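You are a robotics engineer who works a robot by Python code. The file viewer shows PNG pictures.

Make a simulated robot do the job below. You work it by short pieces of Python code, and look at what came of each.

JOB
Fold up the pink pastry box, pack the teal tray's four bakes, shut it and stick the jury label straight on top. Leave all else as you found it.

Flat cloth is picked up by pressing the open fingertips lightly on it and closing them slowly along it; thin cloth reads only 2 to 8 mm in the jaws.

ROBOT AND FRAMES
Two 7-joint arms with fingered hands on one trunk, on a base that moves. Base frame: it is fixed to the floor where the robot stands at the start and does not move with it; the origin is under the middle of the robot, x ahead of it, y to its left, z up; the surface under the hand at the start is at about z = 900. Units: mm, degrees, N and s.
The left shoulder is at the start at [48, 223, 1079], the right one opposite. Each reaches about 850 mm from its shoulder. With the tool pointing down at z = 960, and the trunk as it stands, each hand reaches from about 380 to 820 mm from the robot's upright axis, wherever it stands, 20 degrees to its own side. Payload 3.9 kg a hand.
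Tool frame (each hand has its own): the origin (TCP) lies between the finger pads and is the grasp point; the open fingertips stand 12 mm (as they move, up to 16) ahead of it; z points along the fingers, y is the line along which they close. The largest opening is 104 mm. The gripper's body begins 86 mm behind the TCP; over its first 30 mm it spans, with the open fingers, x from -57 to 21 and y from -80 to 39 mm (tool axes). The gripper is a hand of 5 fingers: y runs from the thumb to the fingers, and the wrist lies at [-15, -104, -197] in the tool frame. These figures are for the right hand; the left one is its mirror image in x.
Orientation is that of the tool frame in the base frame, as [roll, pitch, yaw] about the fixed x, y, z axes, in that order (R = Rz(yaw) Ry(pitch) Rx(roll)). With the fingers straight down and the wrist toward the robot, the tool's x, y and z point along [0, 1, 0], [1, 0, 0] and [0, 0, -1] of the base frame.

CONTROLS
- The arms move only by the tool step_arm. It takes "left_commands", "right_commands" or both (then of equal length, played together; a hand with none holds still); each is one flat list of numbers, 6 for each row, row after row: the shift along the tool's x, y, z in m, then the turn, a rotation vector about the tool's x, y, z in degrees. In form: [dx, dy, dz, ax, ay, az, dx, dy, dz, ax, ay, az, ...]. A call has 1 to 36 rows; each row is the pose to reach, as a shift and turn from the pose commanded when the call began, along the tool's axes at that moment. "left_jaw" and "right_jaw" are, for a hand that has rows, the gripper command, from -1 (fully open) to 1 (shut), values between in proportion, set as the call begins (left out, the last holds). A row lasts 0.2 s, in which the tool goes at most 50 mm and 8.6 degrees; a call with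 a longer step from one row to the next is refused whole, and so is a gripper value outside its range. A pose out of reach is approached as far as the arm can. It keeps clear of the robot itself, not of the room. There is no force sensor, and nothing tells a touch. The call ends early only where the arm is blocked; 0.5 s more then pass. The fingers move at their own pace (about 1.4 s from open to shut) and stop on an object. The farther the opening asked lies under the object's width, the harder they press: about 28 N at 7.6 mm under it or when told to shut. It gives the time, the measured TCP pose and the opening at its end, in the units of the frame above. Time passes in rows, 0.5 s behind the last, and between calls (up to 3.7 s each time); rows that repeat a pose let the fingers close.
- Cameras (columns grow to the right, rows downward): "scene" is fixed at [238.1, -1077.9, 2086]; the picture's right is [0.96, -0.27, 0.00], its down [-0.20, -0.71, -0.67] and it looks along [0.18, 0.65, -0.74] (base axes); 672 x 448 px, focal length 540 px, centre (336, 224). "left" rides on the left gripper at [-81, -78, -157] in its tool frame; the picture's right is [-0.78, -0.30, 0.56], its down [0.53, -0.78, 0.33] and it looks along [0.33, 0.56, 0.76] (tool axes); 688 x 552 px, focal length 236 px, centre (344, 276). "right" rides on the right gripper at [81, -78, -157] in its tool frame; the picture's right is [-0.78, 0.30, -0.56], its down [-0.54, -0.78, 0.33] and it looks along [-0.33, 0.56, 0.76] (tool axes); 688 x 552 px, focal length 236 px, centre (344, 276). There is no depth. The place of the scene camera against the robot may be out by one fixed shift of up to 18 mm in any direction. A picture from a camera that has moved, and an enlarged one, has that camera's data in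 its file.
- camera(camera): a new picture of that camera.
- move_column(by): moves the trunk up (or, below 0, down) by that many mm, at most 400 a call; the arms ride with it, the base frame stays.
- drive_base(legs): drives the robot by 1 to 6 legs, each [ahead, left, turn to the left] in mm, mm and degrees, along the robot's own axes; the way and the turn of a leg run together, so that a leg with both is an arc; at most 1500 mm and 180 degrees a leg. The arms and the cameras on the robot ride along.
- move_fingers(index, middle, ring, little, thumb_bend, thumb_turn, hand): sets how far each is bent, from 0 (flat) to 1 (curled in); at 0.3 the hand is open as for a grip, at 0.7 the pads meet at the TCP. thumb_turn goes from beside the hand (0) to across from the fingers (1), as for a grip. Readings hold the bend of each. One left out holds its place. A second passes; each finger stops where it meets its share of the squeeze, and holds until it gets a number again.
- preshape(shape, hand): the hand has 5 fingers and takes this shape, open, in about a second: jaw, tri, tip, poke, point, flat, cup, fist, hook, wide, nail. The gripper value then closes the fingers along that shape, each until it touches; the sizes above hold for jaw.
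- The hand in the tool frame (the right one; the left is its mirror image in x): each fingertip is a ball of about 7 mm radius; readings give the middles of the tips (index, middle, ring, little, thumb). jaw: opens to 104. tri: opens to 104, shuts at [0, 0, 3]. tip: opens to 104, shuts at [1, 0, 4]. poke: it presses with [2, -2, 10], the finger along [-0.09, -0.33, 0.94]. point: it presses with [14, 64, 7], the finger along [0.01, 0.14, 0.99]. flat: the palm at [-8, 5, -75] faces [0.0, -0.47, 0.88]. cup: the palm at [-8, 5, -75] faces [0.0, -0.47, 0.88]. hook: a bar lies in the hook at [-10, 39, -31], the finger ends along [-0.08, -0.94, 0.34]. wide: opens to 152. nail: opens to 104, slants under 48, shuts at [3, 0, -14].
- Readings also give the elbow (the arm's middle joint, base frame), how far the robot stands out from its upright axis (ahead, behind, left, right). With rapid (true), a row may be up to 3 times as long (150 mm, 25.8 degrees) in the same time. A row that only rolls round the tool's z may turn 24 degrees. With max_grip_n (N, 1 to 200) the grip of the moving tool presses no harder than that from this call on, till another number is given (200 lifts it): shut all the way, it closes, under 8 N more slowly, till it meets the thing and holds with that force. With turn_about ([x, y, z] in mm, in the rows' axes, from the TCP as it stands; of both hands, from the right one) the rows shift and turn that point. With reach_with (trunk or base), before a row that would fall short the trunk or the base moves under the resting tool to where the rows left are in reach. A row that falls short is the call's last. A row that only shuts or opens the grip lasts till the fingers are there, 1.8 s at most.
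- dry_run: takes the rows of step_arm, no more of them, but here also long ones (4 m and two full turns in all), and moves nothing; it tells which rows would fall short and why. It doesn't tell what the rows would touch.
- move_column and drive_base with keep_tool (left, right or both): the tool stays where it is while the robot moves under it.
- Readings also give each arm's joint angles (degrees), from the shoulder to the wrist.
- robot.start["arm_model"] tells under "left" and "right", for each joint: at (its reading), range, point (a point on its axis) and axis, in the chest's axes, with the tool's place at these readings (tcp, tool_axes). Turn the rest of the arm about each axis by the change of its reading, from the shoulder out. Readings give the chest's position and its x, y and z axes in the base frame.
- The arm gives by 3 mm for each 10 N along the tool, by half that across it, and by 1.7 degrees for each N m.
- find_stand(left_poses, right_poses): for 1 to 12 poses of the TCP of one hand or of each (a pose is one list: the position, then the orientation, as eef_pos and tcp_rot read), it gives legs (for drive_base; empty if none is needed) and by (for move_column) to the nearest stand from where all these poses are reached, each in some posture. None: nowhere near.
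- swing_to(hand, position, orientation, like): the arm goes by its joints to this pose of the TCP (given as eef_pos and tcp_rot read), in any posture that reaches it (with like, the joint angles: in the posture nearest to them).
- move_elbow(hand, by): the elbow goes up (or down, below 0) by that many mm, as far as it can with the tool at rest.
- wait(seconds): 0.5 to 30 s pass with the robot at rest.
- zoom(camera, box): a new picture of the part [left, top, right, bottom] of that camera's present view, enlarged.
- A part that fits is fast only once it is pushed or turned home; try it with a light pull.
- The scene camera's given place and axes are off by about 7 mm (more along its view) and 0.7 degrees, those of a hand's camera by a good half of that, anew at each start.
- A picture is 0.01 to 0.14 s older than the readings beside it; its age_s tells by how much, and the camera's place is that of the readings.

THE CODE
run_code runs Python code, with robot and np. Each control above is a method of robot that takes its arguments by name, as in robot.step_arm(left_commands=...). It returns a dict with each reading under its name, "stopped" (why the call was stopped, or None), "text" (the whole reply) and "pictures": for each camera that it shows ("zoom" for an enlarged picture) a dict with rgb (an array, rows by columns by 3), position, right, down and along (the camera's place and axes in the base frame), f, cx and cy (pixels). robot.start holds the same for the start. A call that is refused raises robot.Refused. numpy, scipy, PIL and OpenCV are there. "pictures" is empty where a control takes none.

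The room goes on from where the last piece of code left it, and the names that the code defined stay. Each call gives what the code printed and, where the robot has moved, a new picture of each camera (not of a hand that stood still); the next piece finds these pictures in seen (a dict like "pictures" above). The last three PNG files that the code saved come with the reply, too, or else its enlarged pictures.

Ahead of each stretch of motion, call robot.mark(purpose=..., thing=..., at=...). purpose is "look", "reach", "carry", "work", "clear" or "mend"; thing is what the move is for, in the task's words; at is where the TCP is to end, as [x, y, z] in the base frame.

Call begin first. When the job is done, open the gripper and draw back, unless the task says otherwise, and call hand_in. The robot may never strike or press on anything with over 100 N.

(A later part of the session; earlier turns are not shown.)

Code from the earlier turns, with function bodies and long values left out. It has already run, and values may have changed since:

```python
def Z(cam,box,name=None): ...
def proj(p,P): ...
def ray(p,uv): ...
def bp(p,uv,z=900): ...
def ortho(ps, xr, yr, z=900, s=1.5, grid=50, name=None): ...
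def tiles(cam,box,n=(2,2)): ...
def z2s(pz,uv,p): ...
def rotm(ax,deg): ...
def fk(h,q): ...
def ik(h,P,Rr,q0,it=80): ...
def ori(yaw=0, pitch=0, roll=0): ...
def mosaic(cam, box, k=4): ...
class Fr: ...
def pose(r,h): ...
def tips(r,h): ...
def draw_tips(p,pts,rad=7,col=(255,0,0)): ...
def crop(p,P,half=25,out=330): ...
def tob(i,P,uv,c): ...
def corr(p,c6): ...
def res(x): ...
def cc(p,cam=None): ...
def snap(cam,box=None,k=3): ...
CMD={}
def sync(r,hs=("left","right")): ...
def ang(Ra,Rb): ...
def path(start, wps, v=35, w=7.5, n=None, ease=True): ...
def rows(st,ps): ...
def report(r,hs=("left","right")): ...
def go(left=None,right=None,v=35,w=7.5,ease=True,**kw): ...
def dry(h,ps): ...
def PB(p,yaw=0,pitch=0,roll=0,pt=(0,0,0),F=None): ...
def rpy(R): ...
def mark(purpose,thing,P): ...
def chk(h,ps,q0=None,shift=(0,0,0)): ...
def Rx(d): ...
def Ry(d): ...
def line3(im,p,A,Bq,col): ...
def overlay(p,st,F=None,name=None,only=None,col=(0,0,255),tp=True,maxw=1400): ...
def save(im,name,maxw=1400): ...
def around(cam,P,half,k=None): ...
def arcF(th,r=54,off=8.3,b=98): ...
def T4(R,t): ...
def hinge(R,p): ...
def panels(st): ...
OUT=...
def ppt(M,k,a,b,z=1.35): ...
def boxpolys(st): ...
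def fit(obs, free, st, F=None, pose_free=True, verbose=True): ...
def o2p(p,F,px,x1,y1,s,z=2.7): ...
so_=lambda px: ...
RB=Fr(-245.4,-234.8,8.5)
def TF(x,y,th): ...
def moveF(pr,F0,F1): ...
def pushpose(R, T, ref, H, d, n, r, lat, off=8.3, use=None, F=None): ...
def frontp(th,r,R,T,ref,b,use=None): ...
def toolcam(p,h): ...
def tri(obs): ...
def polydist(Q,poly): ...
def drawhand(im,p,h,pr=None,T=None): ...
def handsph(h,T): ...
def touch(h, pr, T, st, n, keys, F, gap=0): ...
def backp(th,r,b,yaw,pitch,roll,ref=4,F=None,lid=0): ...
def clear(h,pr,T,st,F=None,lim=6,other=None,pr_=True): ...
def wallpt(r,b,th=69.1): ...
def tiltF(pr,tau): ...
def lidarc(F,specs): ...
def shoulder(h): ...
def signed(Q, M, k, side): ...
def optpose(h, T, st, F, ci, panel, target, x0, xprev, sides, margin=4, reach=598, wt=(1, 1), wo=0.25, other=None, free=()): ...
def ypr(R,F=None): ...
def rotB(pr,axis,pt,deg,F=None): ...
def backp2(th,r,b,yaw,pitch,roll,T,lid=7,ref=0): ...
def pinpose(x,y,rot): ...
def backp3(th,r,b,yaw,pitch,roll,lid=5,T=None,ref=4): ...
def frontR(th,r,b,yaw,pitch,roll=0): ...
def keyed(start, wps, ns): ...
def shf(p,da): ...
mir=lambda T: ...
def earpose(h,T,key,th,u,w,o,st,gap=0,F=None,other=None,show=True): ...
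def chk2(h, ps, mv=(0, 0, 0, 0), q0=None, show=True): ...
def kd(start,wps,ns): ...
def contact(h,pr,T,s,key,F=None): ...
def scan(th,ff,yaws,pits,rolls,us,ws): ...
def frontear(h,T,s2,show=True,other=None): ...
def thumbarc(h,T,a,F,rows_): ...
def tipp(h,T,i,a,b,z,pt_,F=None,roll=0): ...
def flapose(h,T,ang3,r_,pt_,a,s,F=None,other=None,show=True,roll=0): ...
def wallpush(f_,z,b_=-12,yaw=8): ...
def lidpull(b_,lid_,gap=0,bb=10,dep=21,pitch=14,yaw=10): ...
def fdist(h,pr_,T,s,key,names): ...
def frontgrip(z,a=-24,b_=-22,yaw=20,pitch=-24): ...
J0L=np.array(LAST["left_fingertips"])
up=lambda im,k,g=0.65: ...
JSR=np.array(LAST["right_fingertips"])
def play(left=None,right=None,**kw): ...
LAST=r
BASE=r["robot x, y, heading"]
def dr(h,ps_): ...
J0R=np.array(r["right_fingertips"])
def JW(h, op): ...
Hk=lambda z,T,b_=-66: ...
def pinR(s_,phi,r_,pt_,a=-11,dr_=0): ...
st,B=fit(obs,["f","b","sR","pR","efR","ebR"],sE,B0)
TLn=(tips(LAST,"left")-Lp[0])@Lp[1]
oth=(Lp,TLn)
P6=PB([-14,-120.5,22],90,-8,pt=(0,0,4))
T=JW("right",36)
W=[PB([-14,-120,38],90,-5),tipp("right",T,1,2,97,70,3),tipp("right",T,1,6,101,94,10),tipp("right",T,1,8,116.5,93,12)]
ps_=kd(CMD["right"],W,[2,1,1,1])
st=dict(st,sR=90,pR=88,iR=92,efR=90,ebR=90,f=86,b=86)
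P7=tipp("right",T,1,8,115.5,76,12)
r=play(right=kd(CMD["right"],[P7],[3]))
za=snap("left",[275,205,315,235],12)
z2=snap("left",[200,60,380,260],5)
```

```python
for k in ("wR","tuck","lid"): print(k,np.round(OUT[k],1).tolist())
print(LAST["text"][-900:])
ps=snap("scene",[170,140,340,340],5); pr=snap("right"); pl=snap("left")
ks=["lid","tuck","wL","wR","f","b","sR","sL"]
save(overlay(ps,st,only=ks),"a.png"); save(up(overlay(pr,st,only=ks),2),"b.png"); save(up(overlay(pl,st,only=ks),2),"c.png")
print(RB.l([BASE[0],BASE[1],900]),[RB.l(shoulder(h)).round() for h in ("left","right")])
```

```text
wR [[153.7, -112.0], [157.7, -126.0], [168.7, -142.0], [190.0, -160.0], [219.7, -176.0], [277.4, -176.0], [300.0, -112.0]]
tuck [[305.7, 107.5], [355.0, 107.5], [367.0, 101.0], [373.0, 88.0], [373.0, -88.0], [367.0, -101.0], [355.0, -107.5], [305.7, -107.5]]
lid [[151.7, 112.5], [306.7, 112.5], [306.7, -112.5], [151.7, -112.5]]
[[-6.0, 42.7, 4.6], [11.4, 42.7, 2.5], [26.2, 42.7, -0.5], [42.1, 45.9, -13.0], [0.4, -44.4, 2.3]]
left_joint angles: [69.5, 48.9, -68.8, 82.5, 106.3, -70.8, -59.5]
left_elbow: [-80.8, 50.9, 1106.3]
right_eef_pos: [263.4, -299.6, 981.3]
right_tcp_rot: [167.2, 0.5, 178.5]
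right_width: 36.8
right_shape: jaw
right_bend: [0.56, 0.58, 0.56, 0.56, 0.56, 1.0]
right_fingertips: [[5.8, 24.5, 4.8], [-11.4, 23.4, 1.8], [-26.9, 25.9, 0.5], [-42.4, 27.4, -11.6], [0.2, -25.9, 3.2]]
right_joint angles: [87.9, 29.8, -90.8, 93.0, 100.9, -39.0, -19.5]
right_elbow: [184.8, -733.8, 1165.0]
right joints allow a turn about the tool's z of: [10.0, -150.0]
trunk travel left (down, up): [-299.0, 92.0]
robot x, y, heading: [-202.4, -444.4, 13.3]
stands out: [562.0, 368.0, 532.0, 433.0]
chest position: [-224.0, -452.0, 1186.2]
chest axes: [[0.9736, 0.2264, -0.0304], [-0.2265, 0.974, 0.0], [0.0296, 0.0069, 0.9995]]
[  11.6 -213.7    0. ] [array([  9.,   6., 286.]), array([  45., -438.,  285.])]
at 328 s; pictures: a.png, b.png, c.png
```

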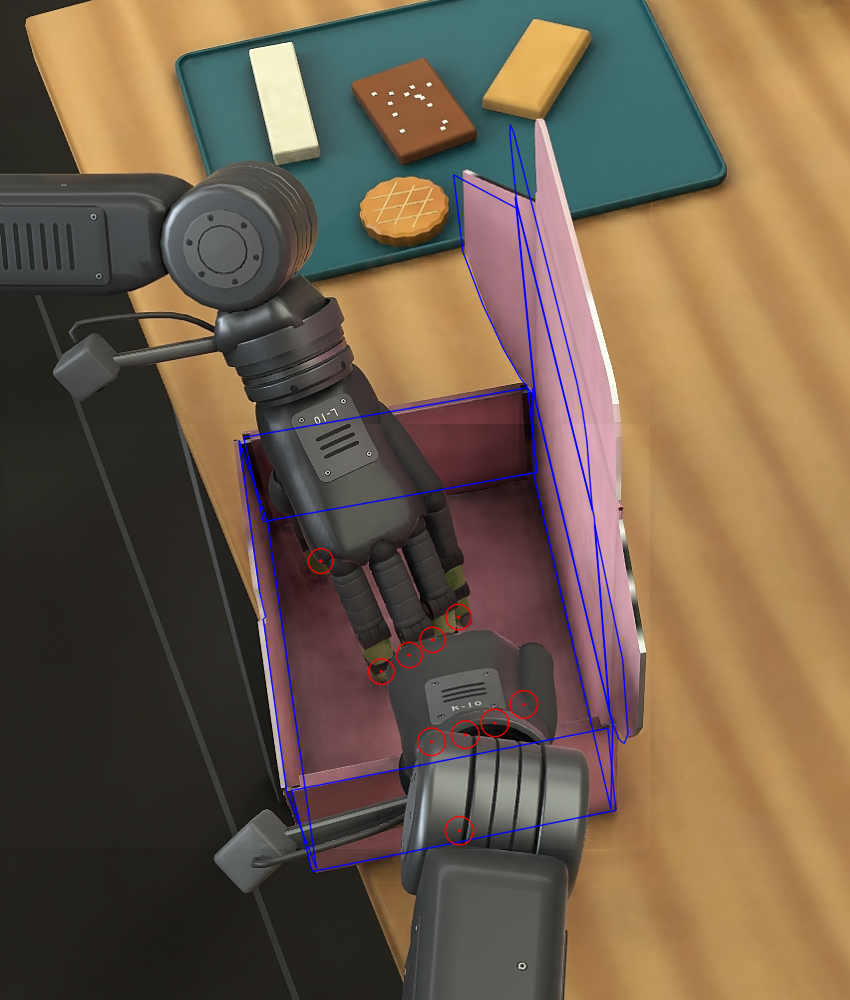

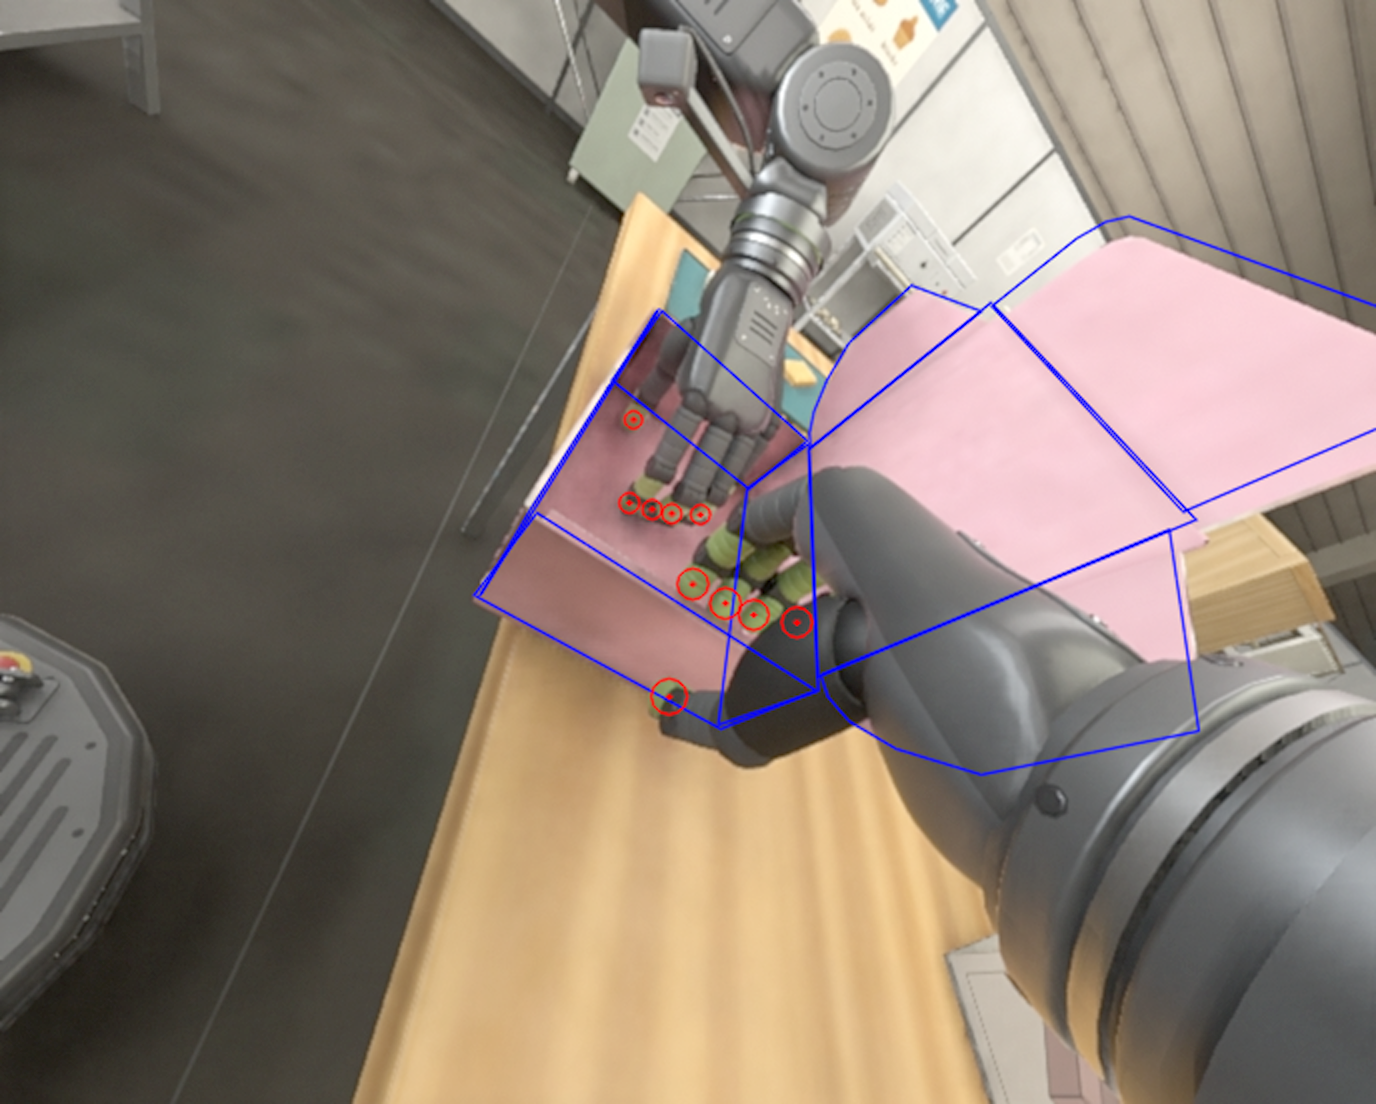

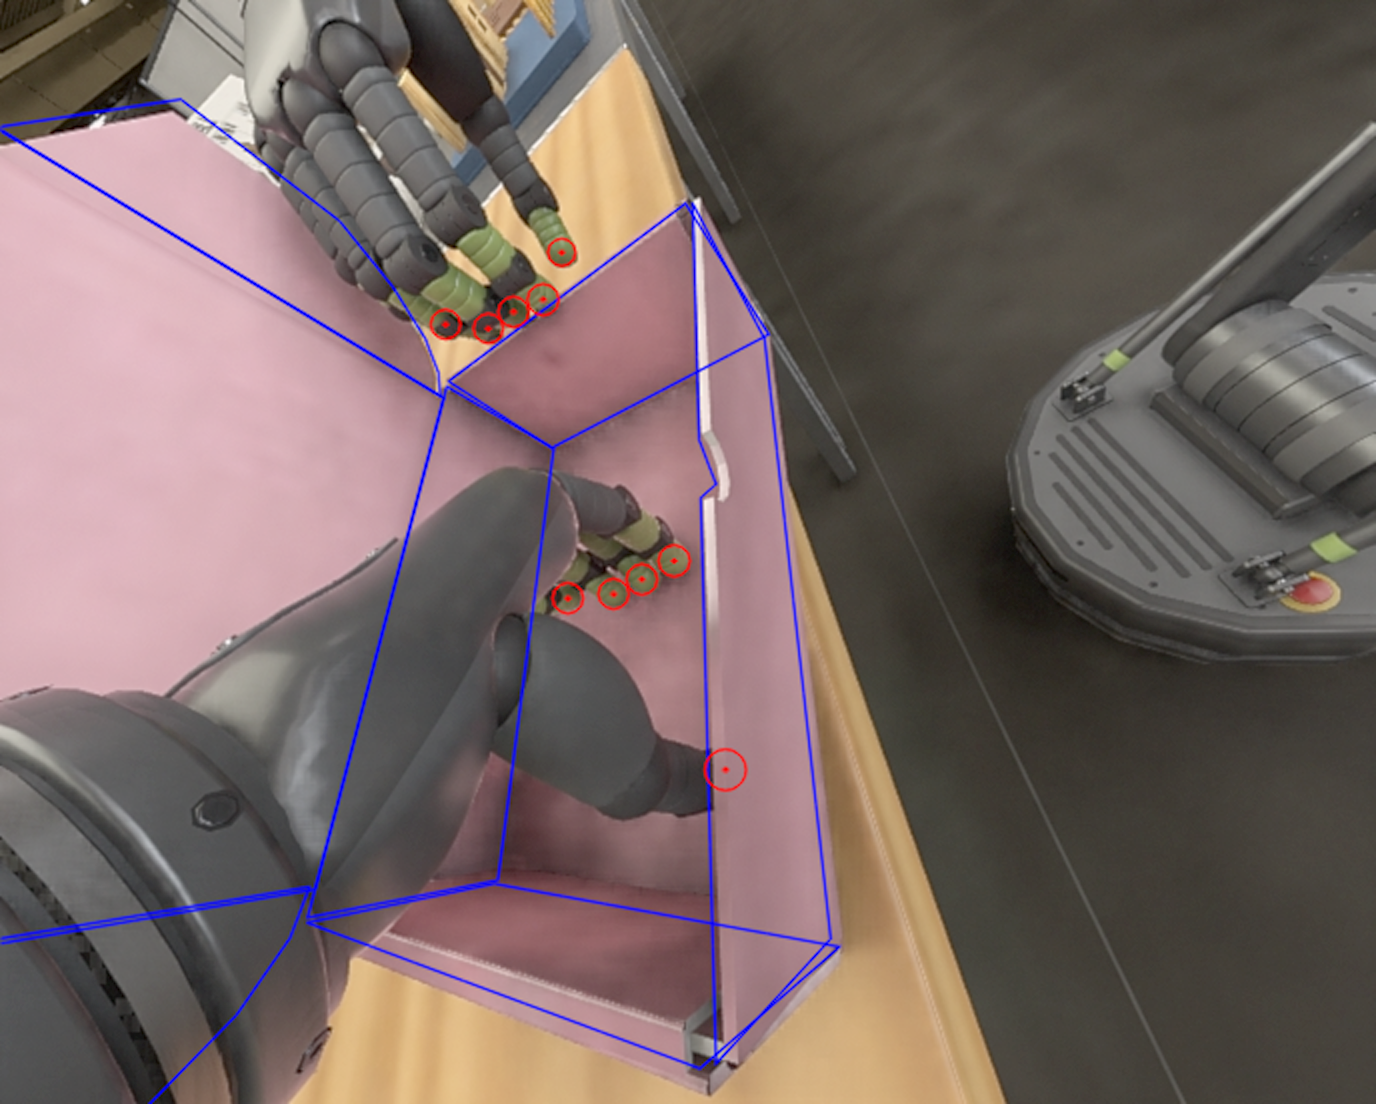

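```python
st.update(b=85.5,lid=0.5,f=85.5,wL=20,wR=0,tuck=0)
BF=Fr(*RB.w([560,110,0])[:2],8.5)
SF=RB.w([85,110,0]); d=rotm([0,0,1],-BASE[2])@(SF-np.array([BASE[0],BASE[1],SF[2]])); MV=(d[0],d[1],8.5-BASE[2]); print(MV)
def hsh(h,g,tilt=0):
    # handshake posture: index on top, fingers pointing inward, turned forward by g; tilt>0 raises the wrist
    sg=1 if h=="right" else -1; c,s_=np.cos(np.radians(g)),np.sin(np.radians(g))
    z=np.array([s_,sg*c,0]); x=np.array([0,0,sg*1.]); y=np.cross(z,x); R=np.c_[x,y,z]
    return rotm(y,tilt)@R if (rotm(y,tilt)@z)[2]<=1e-9 else rotm(y,-tilt)@R
def wingpose(h,T,psi,g,s_=63,d_=43,tilt=10,F=None,s=None,gap=0):
    F=F or B; n_="L" if h=="left" else "R"; sg=1 if h=="left" else -1
    s=dict(s or st); s["w"+n_]=psi; M=panels(s); p=ppt(M,"w"+n_,151.7+s_,sg*(112+d_),-8.4-gap)
    R=F.R@hsh(h,g,tilt); return (F.w(p)-R@T[1],R),s
Lf=PB([-37.5,36,8.5],-70.8,0,F=BF); oth=(Lf,TLn)
for h,T in (("right",J0R),("left",J0L)):
    PS=[]
    for psi,g in ((0,12),(30,15),(60,18),(85,20),(102,22)):
        P,s=wingpose(h,T,psi,g,F=BF); PS.append(P); print(h,psi,BF.l(P[0]).round(),end=""); clear(h,P,T,s,BF,lim=14,other=oth if h=="right" else None)
    for upz in (0,80): print(upz,chk2(h,PS,mv=MV+(upz,),show=False))
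def tuckpose(psi,pt_,r_=45,b_=-40,F=None,s=None,yaw=0):
    F=F or B; s=dict(s or st,tuck=psi); p=ppt(panels(s),"tuck",305.7+r_,b_,0); return PB(p,yaw,pt_,0,pt=(0,0,4),F=F),s
PS=[]
for psi,pt_ in ((0,10),(0,20),(25,40),(50,55),(75,70),(100,80)):
    P,s=tuckpose(psi,pt_,F=BF,s=dict(st,wR=50)); PS.append(P); print(psi,BF.l(P[0]).round(),end=""); clear("right",P,JSR,s,BF,lim=14,other=oth)
for upz in (0,45,90): print(upz,chk2("right",PS,mv=MV+(upz,),q0=[60,30,-40,90,60,-40,-30],show=upz==90))
print(chk2("left",[Lf],show=False),[chk2("left",[Lf],mv=MV+(u,),show=False) for u in (0,90)])
```

```text
(np.float64(100.18087130069678), np.float64(316.3950332410836), -4.800000000000001)
right 0 [  65. -149.  148.]   index3/wR- -0
right 30 [  43. -146.  149.]   index3/wR- -2
right 60 [  24. -132.  150.]   index3/wR- -3
right 85 [  15. -114.  151.]   index3/wR- -4
right 102 [  14. -100.  151.]   index3/wR- -4
0 [38, 30, 21, 14, 10]
80 [45, 38, 31, 28, 27]
left 0 [ 65. 150. 147.]   index3/wL- -0
left 30 [ 42. 147. 149.]   index3/wL- -2
left 60 [ 24. 133. 150.]   index3/wL- -2
left 85 [ 15. 115. 151.]   index3/wL- -3
left 102 [ 14. 101. 151.]   index3/wL- -2
0 [38, 31, 22, 15, 11]
80 [45, 38, 32, 28, 26]
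0 [ 98. -40. 276.]   little3/tuck- 0
0 [ 97. -40. 276.]   little3/tuck- -3
25 [ 77. -40. 273.]   little3/tuck- -1
50 [ 60. -40. 261.]   thumb3/tuck+ 2
75 [ 49. -40. 243.]   thumb3/tuck+ 1; cam/other cam 16
100 [ 47. -40. 223.]   cam/other cam -3; thumb3/tuck+ 1
0 [32, 34, 26, 23, 23, 27]
45 [32, 34, 25, 23, 25, 32]
 ok 32 [ 96  22 -82  93  50 -83  71] elbow [ -71. -236.  402.] wrist [ -9.  57. 452.]
 ok 33 [ 96  24 -87 101  39 -82  79] elbow [ -74. -248.  401.] wrist [-38.  52. 426.]
 ok 25 [ 76  25 -76 115   3 -90  77] elbow [ -84. -256.  295.] wrist [-99.  41. 356.]
 ok 25 [ 41  16 -53 119 -34 -75  57] elbow [-173. -223.  136.] wrist [-130.   35.  289.]
 ok 29 [ 28  15 -52 115 -61 -58  69] elbow [-233. -228.   93.] wrist [-140.   34.  213.]
 ok 37 [ 25  17 -55 107 -82 -56  88] elbow [-246. -239.   88.] wrist [-134.   35.  155.]
90 [32, 33, 25, 25, 29, 37]
[36] [[39], [46]]
at 328 s; pictures: none, as the robot has not moved
```

```python
for psi,pt_ in ((75,62),(100,75)):
    P,s=tuckpose(psi,pt_,b_=-64,F=BF,s=dict(st,wR=50)); print(psi,BF.l(P[0]).round(),end=""); clear("right",P,JSR,s,BF,lim=25,other=oth)
print(B.l(CMD["left"][0]),ypr(CMD["left"][1]))
Lrel=(B.l(CMD["left"][0]),B.R.T@CMD["left"][1])
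def Fmix(t): 
    o=B.o*(1-t)+BF.o*t; return Fr(o[0],o[1],B.th*(1-t)+BF.th*t)
ts=[0,0.04,0.14,0.3,0.5,0.7,0.86,0.96,1]
LD=[(Fmix(t).w([Lrel[0][0],Lrel[0][1],8.5]),Fmix(t).R@Lrel[1]) for t in ts]
Rpre=(BF.w([40,-228,150]),BF.R@hsh("right",10,15))
RD=kd(CMD["right"],[tipp("right",JW("right",36),1,6,120,100,14),Rpre],[1,8]); print(len(RD))
LD+= [LD[-1]]*(len(RD)-len(LD)); ts+=[1]*(len(RD)-len(ts))
for t,Pl,Pr in zip(ts,LD,RD): print(t,Fmix(t).l(Pr[0]).round(),end=""); clear("right",Pr,J0R,st,Fmix(t),lim=20,other=(Pl,TLn))
print(chk2("right",RD,show=False),chk2("left",LD,show=False))
print(chk2("right",[Rpre],mv=MV+(80,)))
```

```text
75 [ 49. -64. 244.]   thumb3/tuck+ 1
100 [ 47. -64. 224.]   thumb3/tuck+ 0; cam/other cam 20
[-37.5  36.1   4. ] [-70.8  -0.    0. ]
14
0 [  -5. -145.   98.]   index3/iR- 18; index3/pR- 18
0.04 [  -6. -150.  106.]   
0.14 [ -10. -161.  113.]   
0.3 [ -15. -179.  120.]   
0.5 [ -24. -201.  126.]   
0.7 [ -32. -223.  131.]   
0.86 [ -38. -239.  136.]   
0.96 [ -38. -248.  140.]   
1 [ -32. -250.  143.]   
1 [ -21. -248.  145.]   
1 [  -8. -244.  147.]   
1 [   6. -240.  149.]   
1 [  22. -235.  150.]   
1 [  40. -228.  150.]   
[50, 49, 47, 46, 45, 44, 43, 43, 43, 43, 43, 44, 41, 36] [40, 39, 39, 38, 37, 37, 36, 35, 35, 35, 35, 35, 35, 35]
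 ok 45 [ 14  43  -8  99  97 -39  29] elbow [-288. -392.  134.] wrist [  -6. -294.  187.]
[45]
at 328 s; pictures: none, as the robot has not moved
```

```python
u=np.r_[0,0,np.arange(1,13)/12]; ts=list(u*u*(3-2*u))
LD=[(Fmix(t).w([Lrel[0][0],Lrel[0][1],8.5]),Fmix(t).R@Lrel[1]) for t in ts]
mark("carry","pastry box",LD[-1][0])
r=play(left=LD,right=RD,right_jaw=0)
Bold=B; B=Fr(BF.o[0],BF.o[1],BF.th)
ps=snap("scene",[170,140,370,340],5); pr=snap("right"); pl=snap("left")
ks=["lid","tuck","wL","wR","f","b","sR","sL"]
save(overlay(ps,st,only=ks),"a.png"); save(up(overlay(pr,st,only=ks),2),"b.png")
```

```text
t 331.6 stopped None
left B: [-22.5 145.   14.2] err [ 1.1 -1.7  5.7] rot err [ 0.1 -0.2  0.2] w 68.7 bend [0.42, 0.43, 0.42, 0.42, 0.45, 0.99] q [ 72  51 -68  66 110 -74 -68]
right B: [100.  -99.5 148.4] err [ 1.3  0.5 -1.6] rot err [-0.1 -0.   0. ] w 51.9 bend [0.5, 0.49, 0.5, 0.5, 0.5, 1.0] q [ 52  22 -51  96  25 -36 107]
at 332 s; pictures: scene, right, left, a.png, b.png
```

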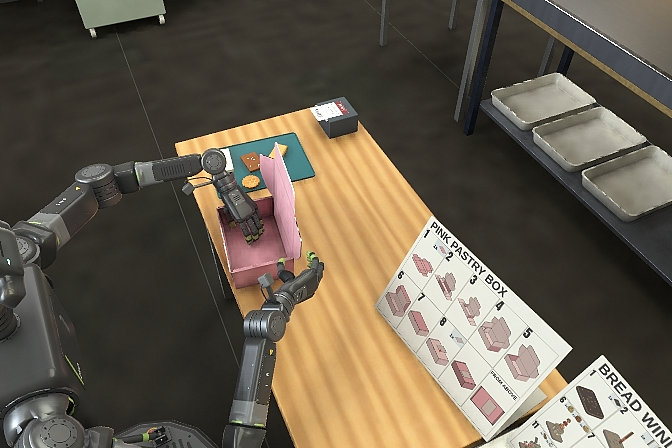

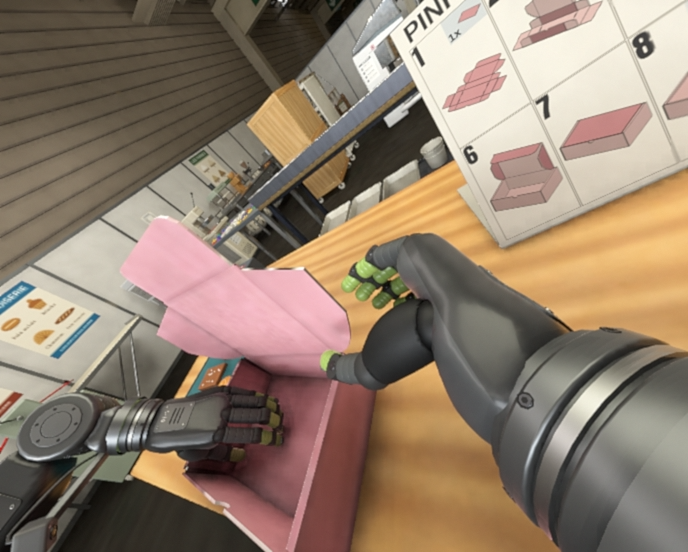

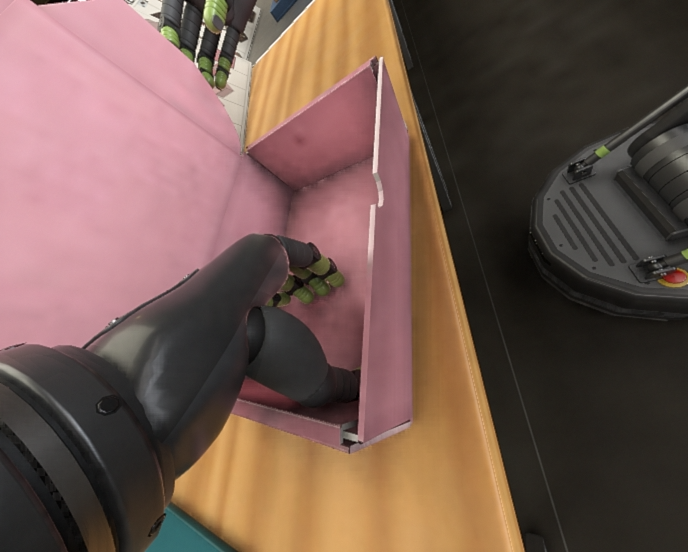

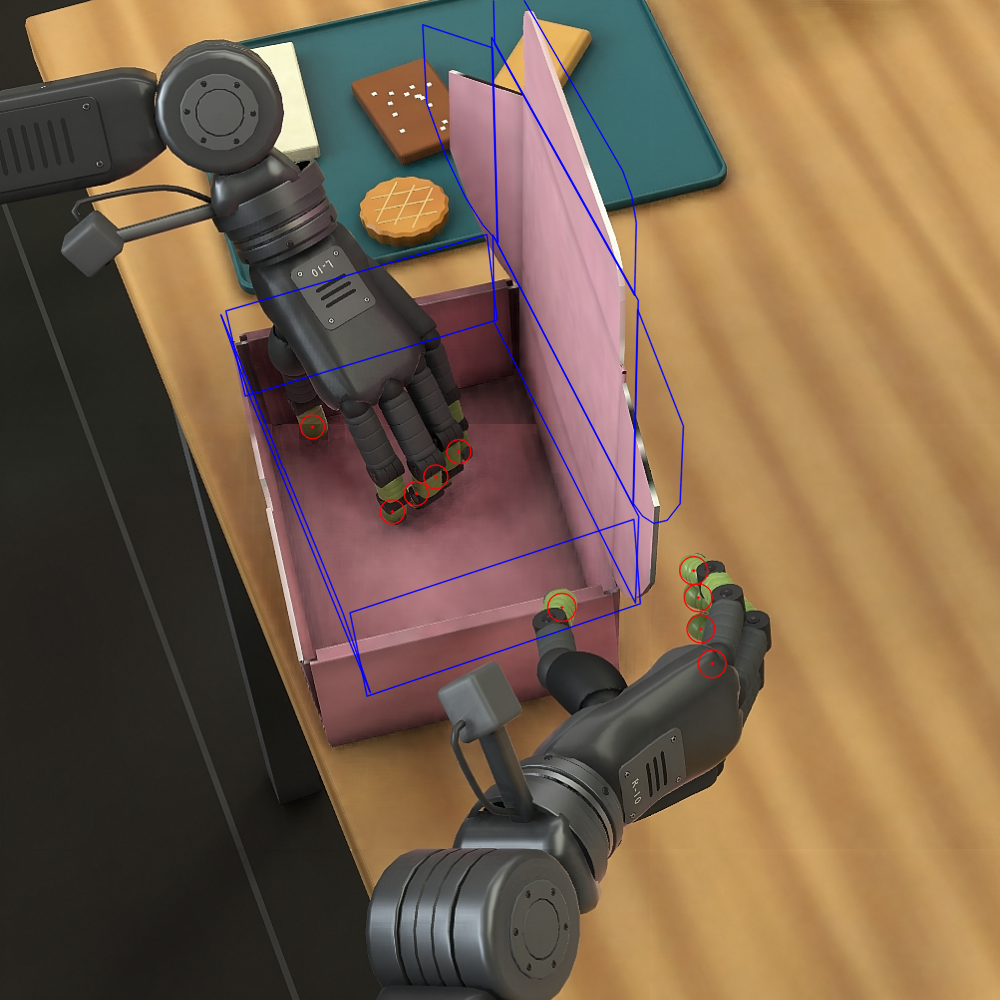

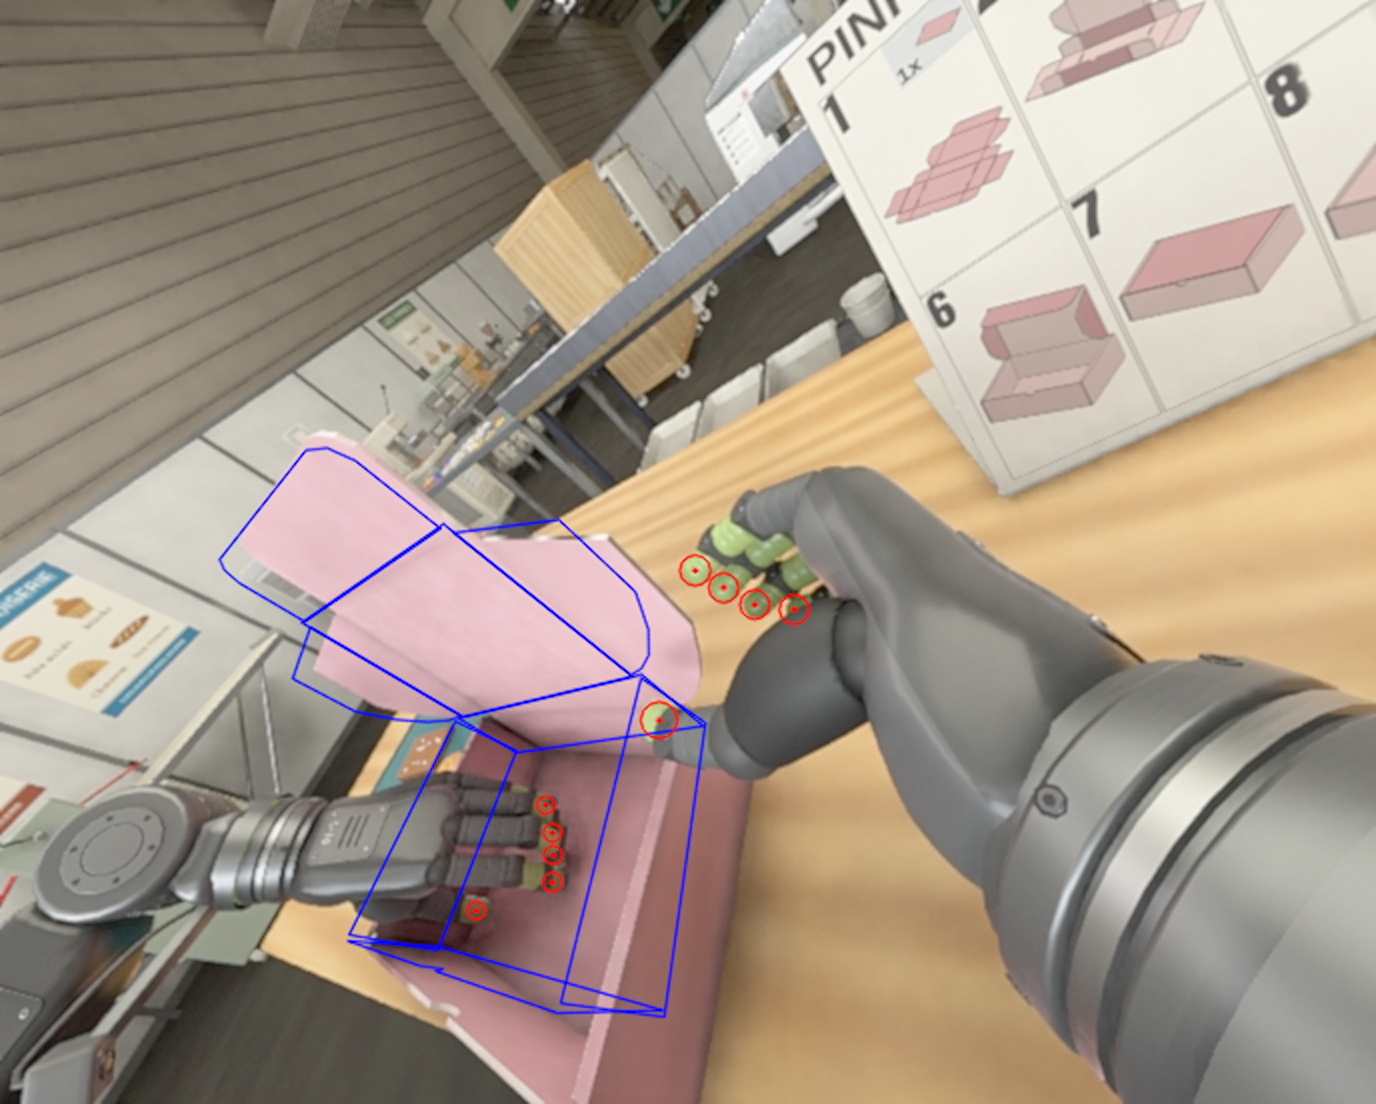

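```python
z1=snap("scene",[210,135,310,295],8); save(up(z1["rgb"],1,0.7),"a.png"); print(z1["rgb"].shape)
z2=snap("left",[230,40,430,460],3); save(up(z2["rgb"],1,0.7),"b.png"); print(z2["rgb"].shape)
z3=snap("right",[100,200,390,552],3); save(up(z3["rgb"],1,0.7),"c.png"); print(z3["rgb"].shape)
```

```text
(1280, 800, 3)
(1260, 600, 3)
(1056, 870, 3)
at 332 s; pictures: a.png, b.png, c.png
```

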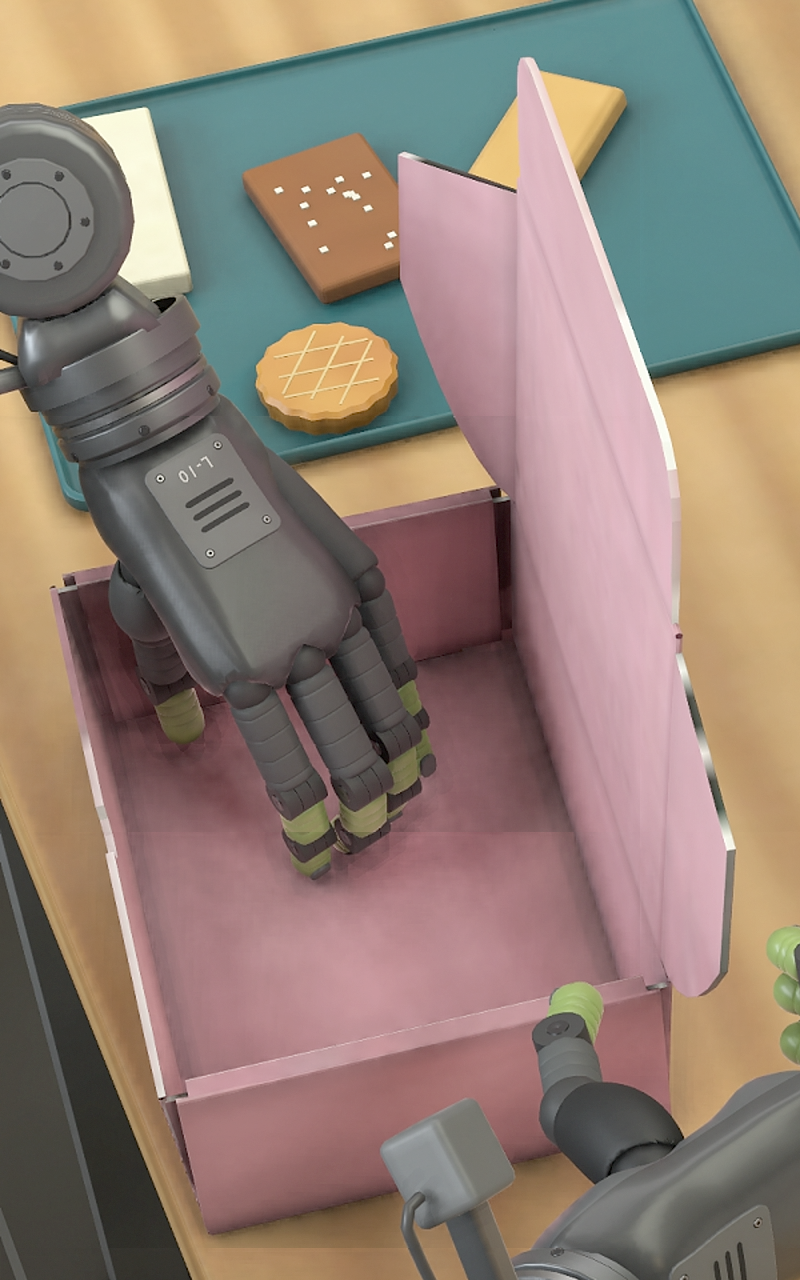

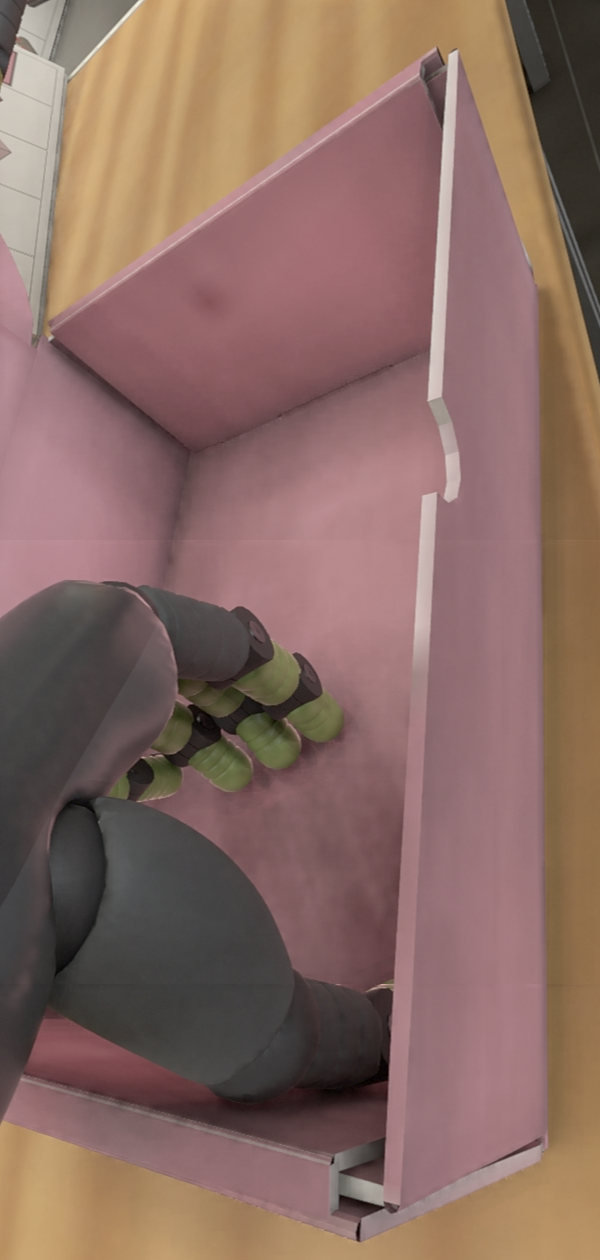

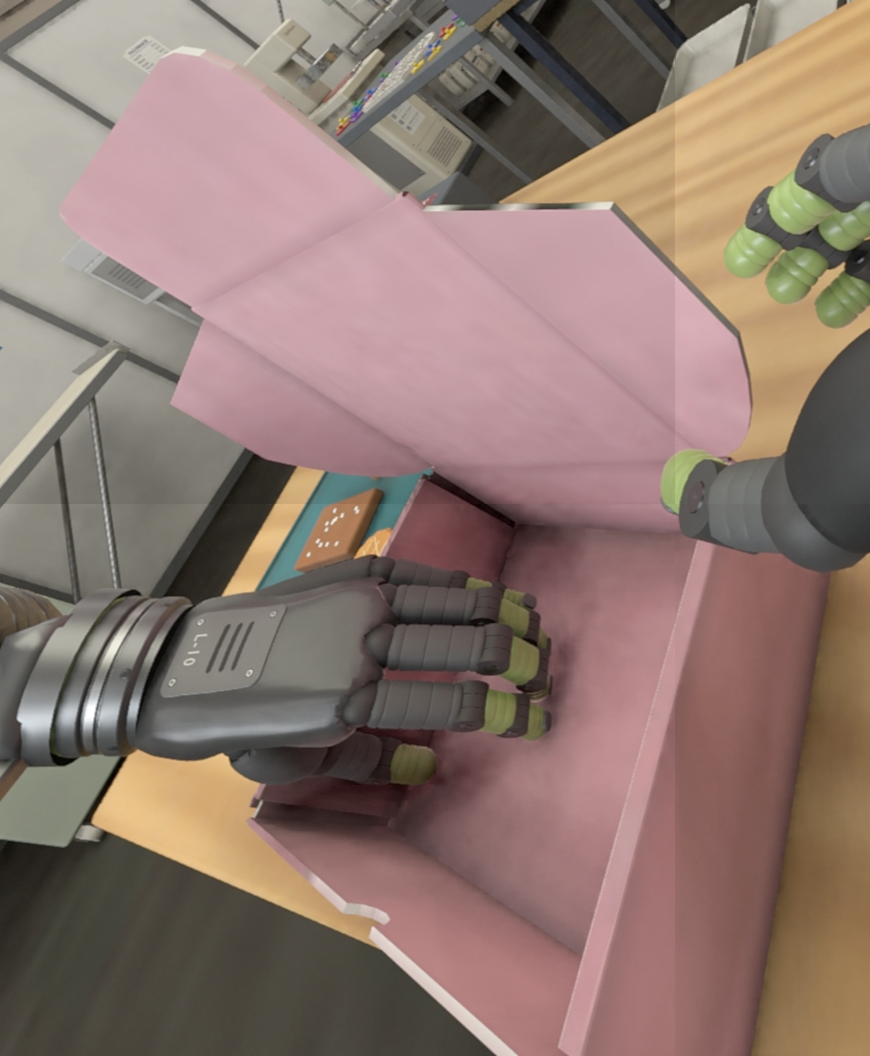

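```python
obs=[(z1,(161,1097),"f",-151.7,-120.6,0),(z1,(54,589),"f",-151.7,120.6,0),(z1,(110,854),"f",-151.7,-9.5,0),(z1,(209,1235),"sR",-80,-123.5,-1.35),(z1,(176,1101),"sR",-80,-197,-1.35),(z1,(670,992),"sR",80,-197,-1.35),
(z1,(499,488),"sL",80,197,-1.35),(z1,(63,576),"sL",-80,197,-1.35),(z1,(403,154),"wL",277.4,176,0),(z1,(731,849),"wR",277.4,-176,0),(z1,(680,656),"wR",300,-112,0),
(z2,(454,50),"f",-151.7,-120.6,0),(z2,(435,402),"f",-151.7,-9.5,0),(z2,(429,495),"f",-151.7,9.5,0),(z2,(392,1208),"f",-151.7,120.6,0),(z2,(190,452),"base",77.6,-115.3,1.35),(z2,(438,48),"sR",-80,-197,-1.35),
(z3,(612,205),"wR",277.4,-176,0),(z3,(425,208),"wR",300,-112,0),(z3,(740,333),"wR",219.7,-176,0),(z3,(172,403),"wL",277.4,176,0),(z3,(203,318),"wL",300,112,0),(z3,(251,822),"f",-151.7,120.6,0),(z3,(372,932),"f",-151.7,-9.5,0),(z3,(515,525),"base",77.6,115.3,1.35)]
st,B=fit(obs,["f","b","lid","wL","wR"],st,B)
print(RB.l(B.o)); report(LAST); print(B.l(tips(LAST,"left")).round(),ypr(pose(LAST,"left")[1]))
Lp=pose(LAST,"left"); TLn=(tips(LAST,"left")-Lp[0])@Lp[1]; clear("left",Lp,TLn,st,lim=10)
save(overlay(z1,st,only=ks),"a.png"); save(overlay(z3,st,only=ks),"c.png")
```

```text
pose [283.3 -79.6] 1.54 {'f': 85.6, 'b': 81.4, 'lid': 5.6, 'wL': 28.0, 'wR': -0.2} res [ 0.7  2.  -0.8  0.3 -0.3 -0.2  0.   1.9  1.   2.3 -3.2  1.4 -0.5  0.2 -0.1  0.8  0.1  1.4  0.2  1.8 -0.2 -0.2 -0.4  1.  -0.3  0.8 -0.  -1.3 -0.3  0.6 -0.   3.2 -0.8
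  0.8 -1.2 -0.1 -1.7 -0.1 -0.8 -1.  -0.5 -1.1 -0.1 -1.1 -3.6 -1.2 -2.4 -1.1  1.9 -1. ]
[545.8  75.3   0. ]
t 331.6 stopped None
left B: [-30.7  65.7  14.2] err [ 1.  -1.8  5.7] rot err [ 0.1 -0.2  0.2] w 68.7 bend [0.42, 0.43, 0.42, 0.42, 0.45, 0.99] q [ 72  51 -68  66 110 -74 -68]
right B: [  78.6 -185.   148.4] err [ 1.4  0.4 -1.6] rot err [-0.1  0.   0. ] w 51.9 bend [0.5, 0.49, 0.5, 0.5, 0.5, 1.0] q [ 52  22 -51  96  25 -36 107]
[[-17.  25.  10.]
 [ -2.  32.  12.]
 [ 12.  39.  15.]
 [ 27.  43.  27.]
 [-50. 102.  11.]] [-63.6   0.    0.2]
   thumb2/iL- -2; index3/base+ -0; thumb1/pL+ 2; thumb2/efL+ 2; index3/table 3; thumb2/sL+ 5
at 332 s; pictures: a.png, c.png
```

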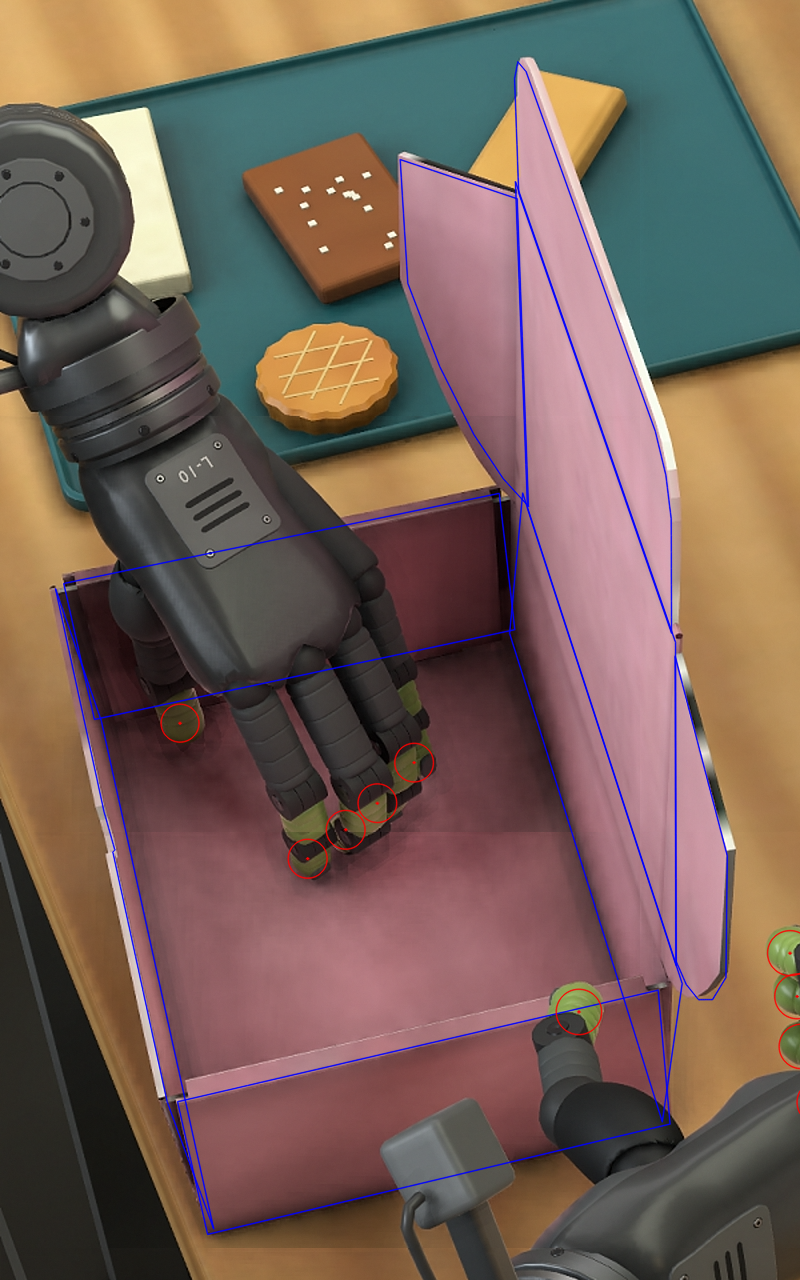

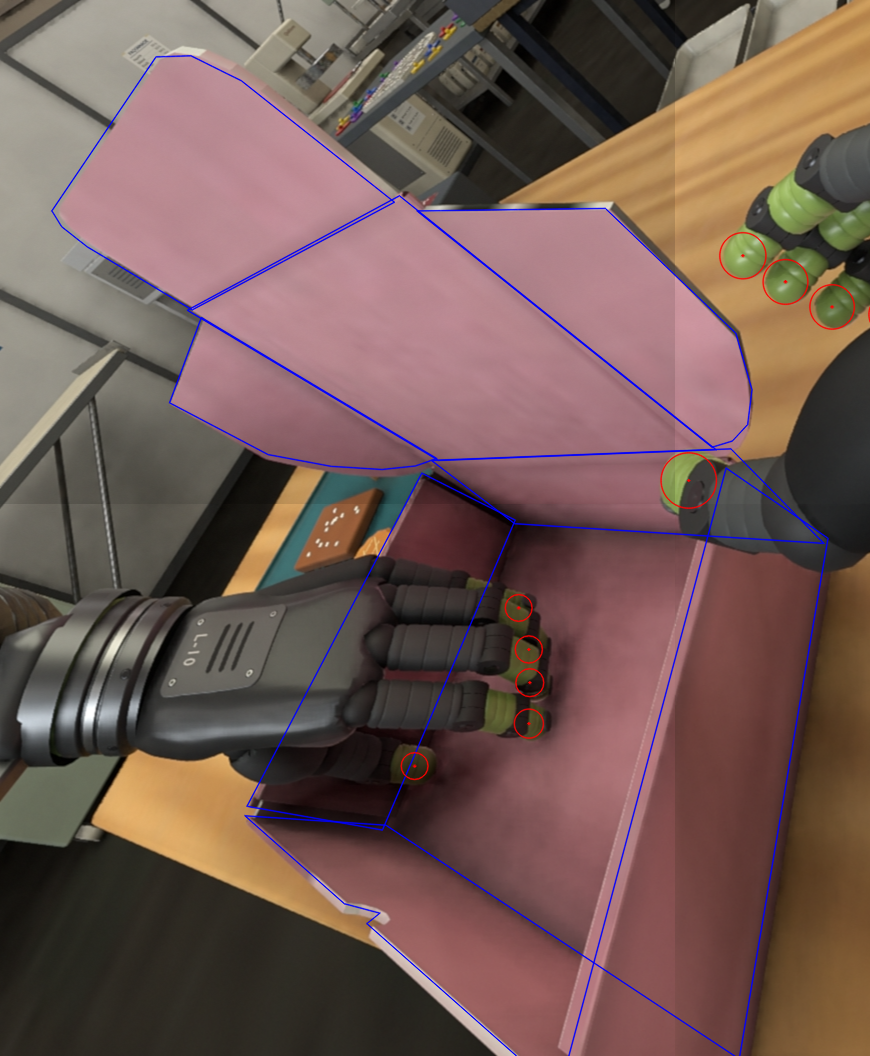

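```python
st["b"]=85.3
st,B=fit(obs,["f","lid","wL","wR","tuck"],st,B)
SF=B.w([-462,0,0]); print(RB.l(SF)); d=rotm([0,0,1],-BASE[2])@(SF-np.array([BASE[0],BASE[1],SF[2]])); MV=(d[0],d[1],3-BASE[2]); print(MV)
oth=(Lp,TLn)
for h,T in (("right",J0R),("left",J0L)):
  for gs in ((12,15,18,20,22),(10,8,5,5,5)):
    PS=[wingpose(h,T,psi,g)[0] for psi,g in zip((0,30,60,85,102),gs)]
    for upz in (0,80): print(h,gs,upz,chk2(h,PS,mv=MV+(upz,),show=False))
PS=[tuckpose(psi,pt_,b_=-64)[0] for psi,pt_ in ((0,10),(25,35),(50,50),(75,62),(100,75))]
for upz in (0,80): print("tuck",upz,chk2("right",PS,mv=MV+(upz,),q0=[60,30,-40,90,60,-40,-30],show=False))
PK=[PB([x,y,14],yw,0,F=RB) for x,y,yw in ((615,340,0),(651,429,0),(738,436,-45),(576,469,0))]+[PB([a_,b_,14],0,0) for a_,b_ in ((0,60),(0,-60))]
for upz in (0,80): print("pack",upz,chk2("left",PK,mv=MV+(upz,),show=False))
print(chk2("left",[Lp],mv=MV+(0,)),chk2("right",[pose(LAST,"right")],mv=MV+(0,)))
print([ (j["range"]) for j in robot.start["arm_model"]["right"]["joints"]] if "joints" in robot.start["arm_model"]["right"] else robot.start["arm_model"]["right"].keys())
```

```text
pose [283.4 -79.8] 1.51 {'f': 85.5, 'lid': -0.1, 'wL': 27.3, 'wR': -1.5, 'tuck': 0.0} res [ 0.6  2.1 -0.7  0.4 -0.3 -0.2  0.   2.   1.   2.4 -3.2  1.6 -0.3  0.3  0.   0.9 -0.1  0.4  0.7  1.7 -0.3 -0.1 -0.3  0.9 -0.3  0.7 -0.  -1.4 -0.4  0.5 -0.   3.  -0.8
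  0.8 -1.  -0.6 -1.9 -0.1 -1.2 -0.  -1.8 -1.7 -0.3 -1.2 -3.5 -1.2 -2.4 -1.1  2.1 -1.2]
[ 87.3 131.4   0. ]
(np.float64(104.29147859060221), np.float64(337.55801381562884), -10.3)
right (12, 15, 18, 20, 22) 0 [34, 27, 20, 16, 15]
right (12, 15, 18, 20, 22) 80 [41, 34, 28, 24, 23]
right (10, 8, 5, 5, 5) 0 [35, 32, 30, 27, 26]
right (10, 8, 5, 5, 5) 80 [43, 39, 37, 34, 33]
left (12, 15, 18, 20, 22) 0 [36, 29, 21, 14, 10]
left (12, 15, 18, 20, 22) 80 [44, 36, 30, 26, 25]
left (10, 8, 5, 5, 5) 0 [38, 34, 32, 29, 28]
left (10, 8, 5, 5, 5) 80 [45, 42, 39, 36, 35]
tuck 0 [32, 27, 18, 15, 19]
tuck 80 [32, 25, 19, 19, 27]
pack 0 [33, 45, 49, 30, 30, 29]
pack 80 [39, 50, 44, 36, 30, 29]
 ok 35 [ 67  41 -72 109  73 -60   0] elbow [-217.  426.  180.] wrist [-65. 166. 211.]
 ok 46 [ 30  47 -17  98  97 -43  39] elbow [-311. -459.   92.] wrist [ -36. -373.  185.]
[35] [46]
dict_keys(['at', 'range', 'point', 'axis', 'slides', 'tcp', 'tool_axes'])
at 332 s; pictures: none, as the robot has not moved
```

```python
v=rotm([0,0,1],-MV[2]/2)@np.array([MV[0],MV[1],0])
mark("reach","right wing of the lid",CMD["right"][0])
r=robot.drive_base(legs=[[float(v[0]),float(v[1]),float(MV[2])]],keep_tool="both")
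LAST=r; BASE=r["robot x, y, heading"]; print(BASE,RB.l([BASE[0],BASE[1],900]),r["stopped"]); report(r)
z1=snap("scene",[210,135,310,295],8); z3=snap("right",[100,200,390,552],3)
save(overlay(z1,st,only=ks),"a.png"); save(overlay(z3,st,only=ks),"c.png")
```

```text
[-197.4, -236.6, 7.1] [47.2 -8.9  0. ] None
t 336.2 stopped None
left B: [-31.   69.   14.2] err [0.9 1.4 5.7] rot err [-0.  -0.4  0.4] w 68.7 bend [0.42, 0.43, 0.42, 0.42, 0.44, 0.99] q [ 70  53 -72 100  93 -58 -28]
right B: [  78.4 -182.7  149.5] err [ 1.2  2.5 -0.5] rot err [0.  0.2 0.1] w 51.9 bend [0.5, 0.49, 0.5, 0.5, 0.5, 1.0] q [ 57  53 -62 104  62 -17  89]
at 336 s; pictures: scene, left, a.png, c.png
```

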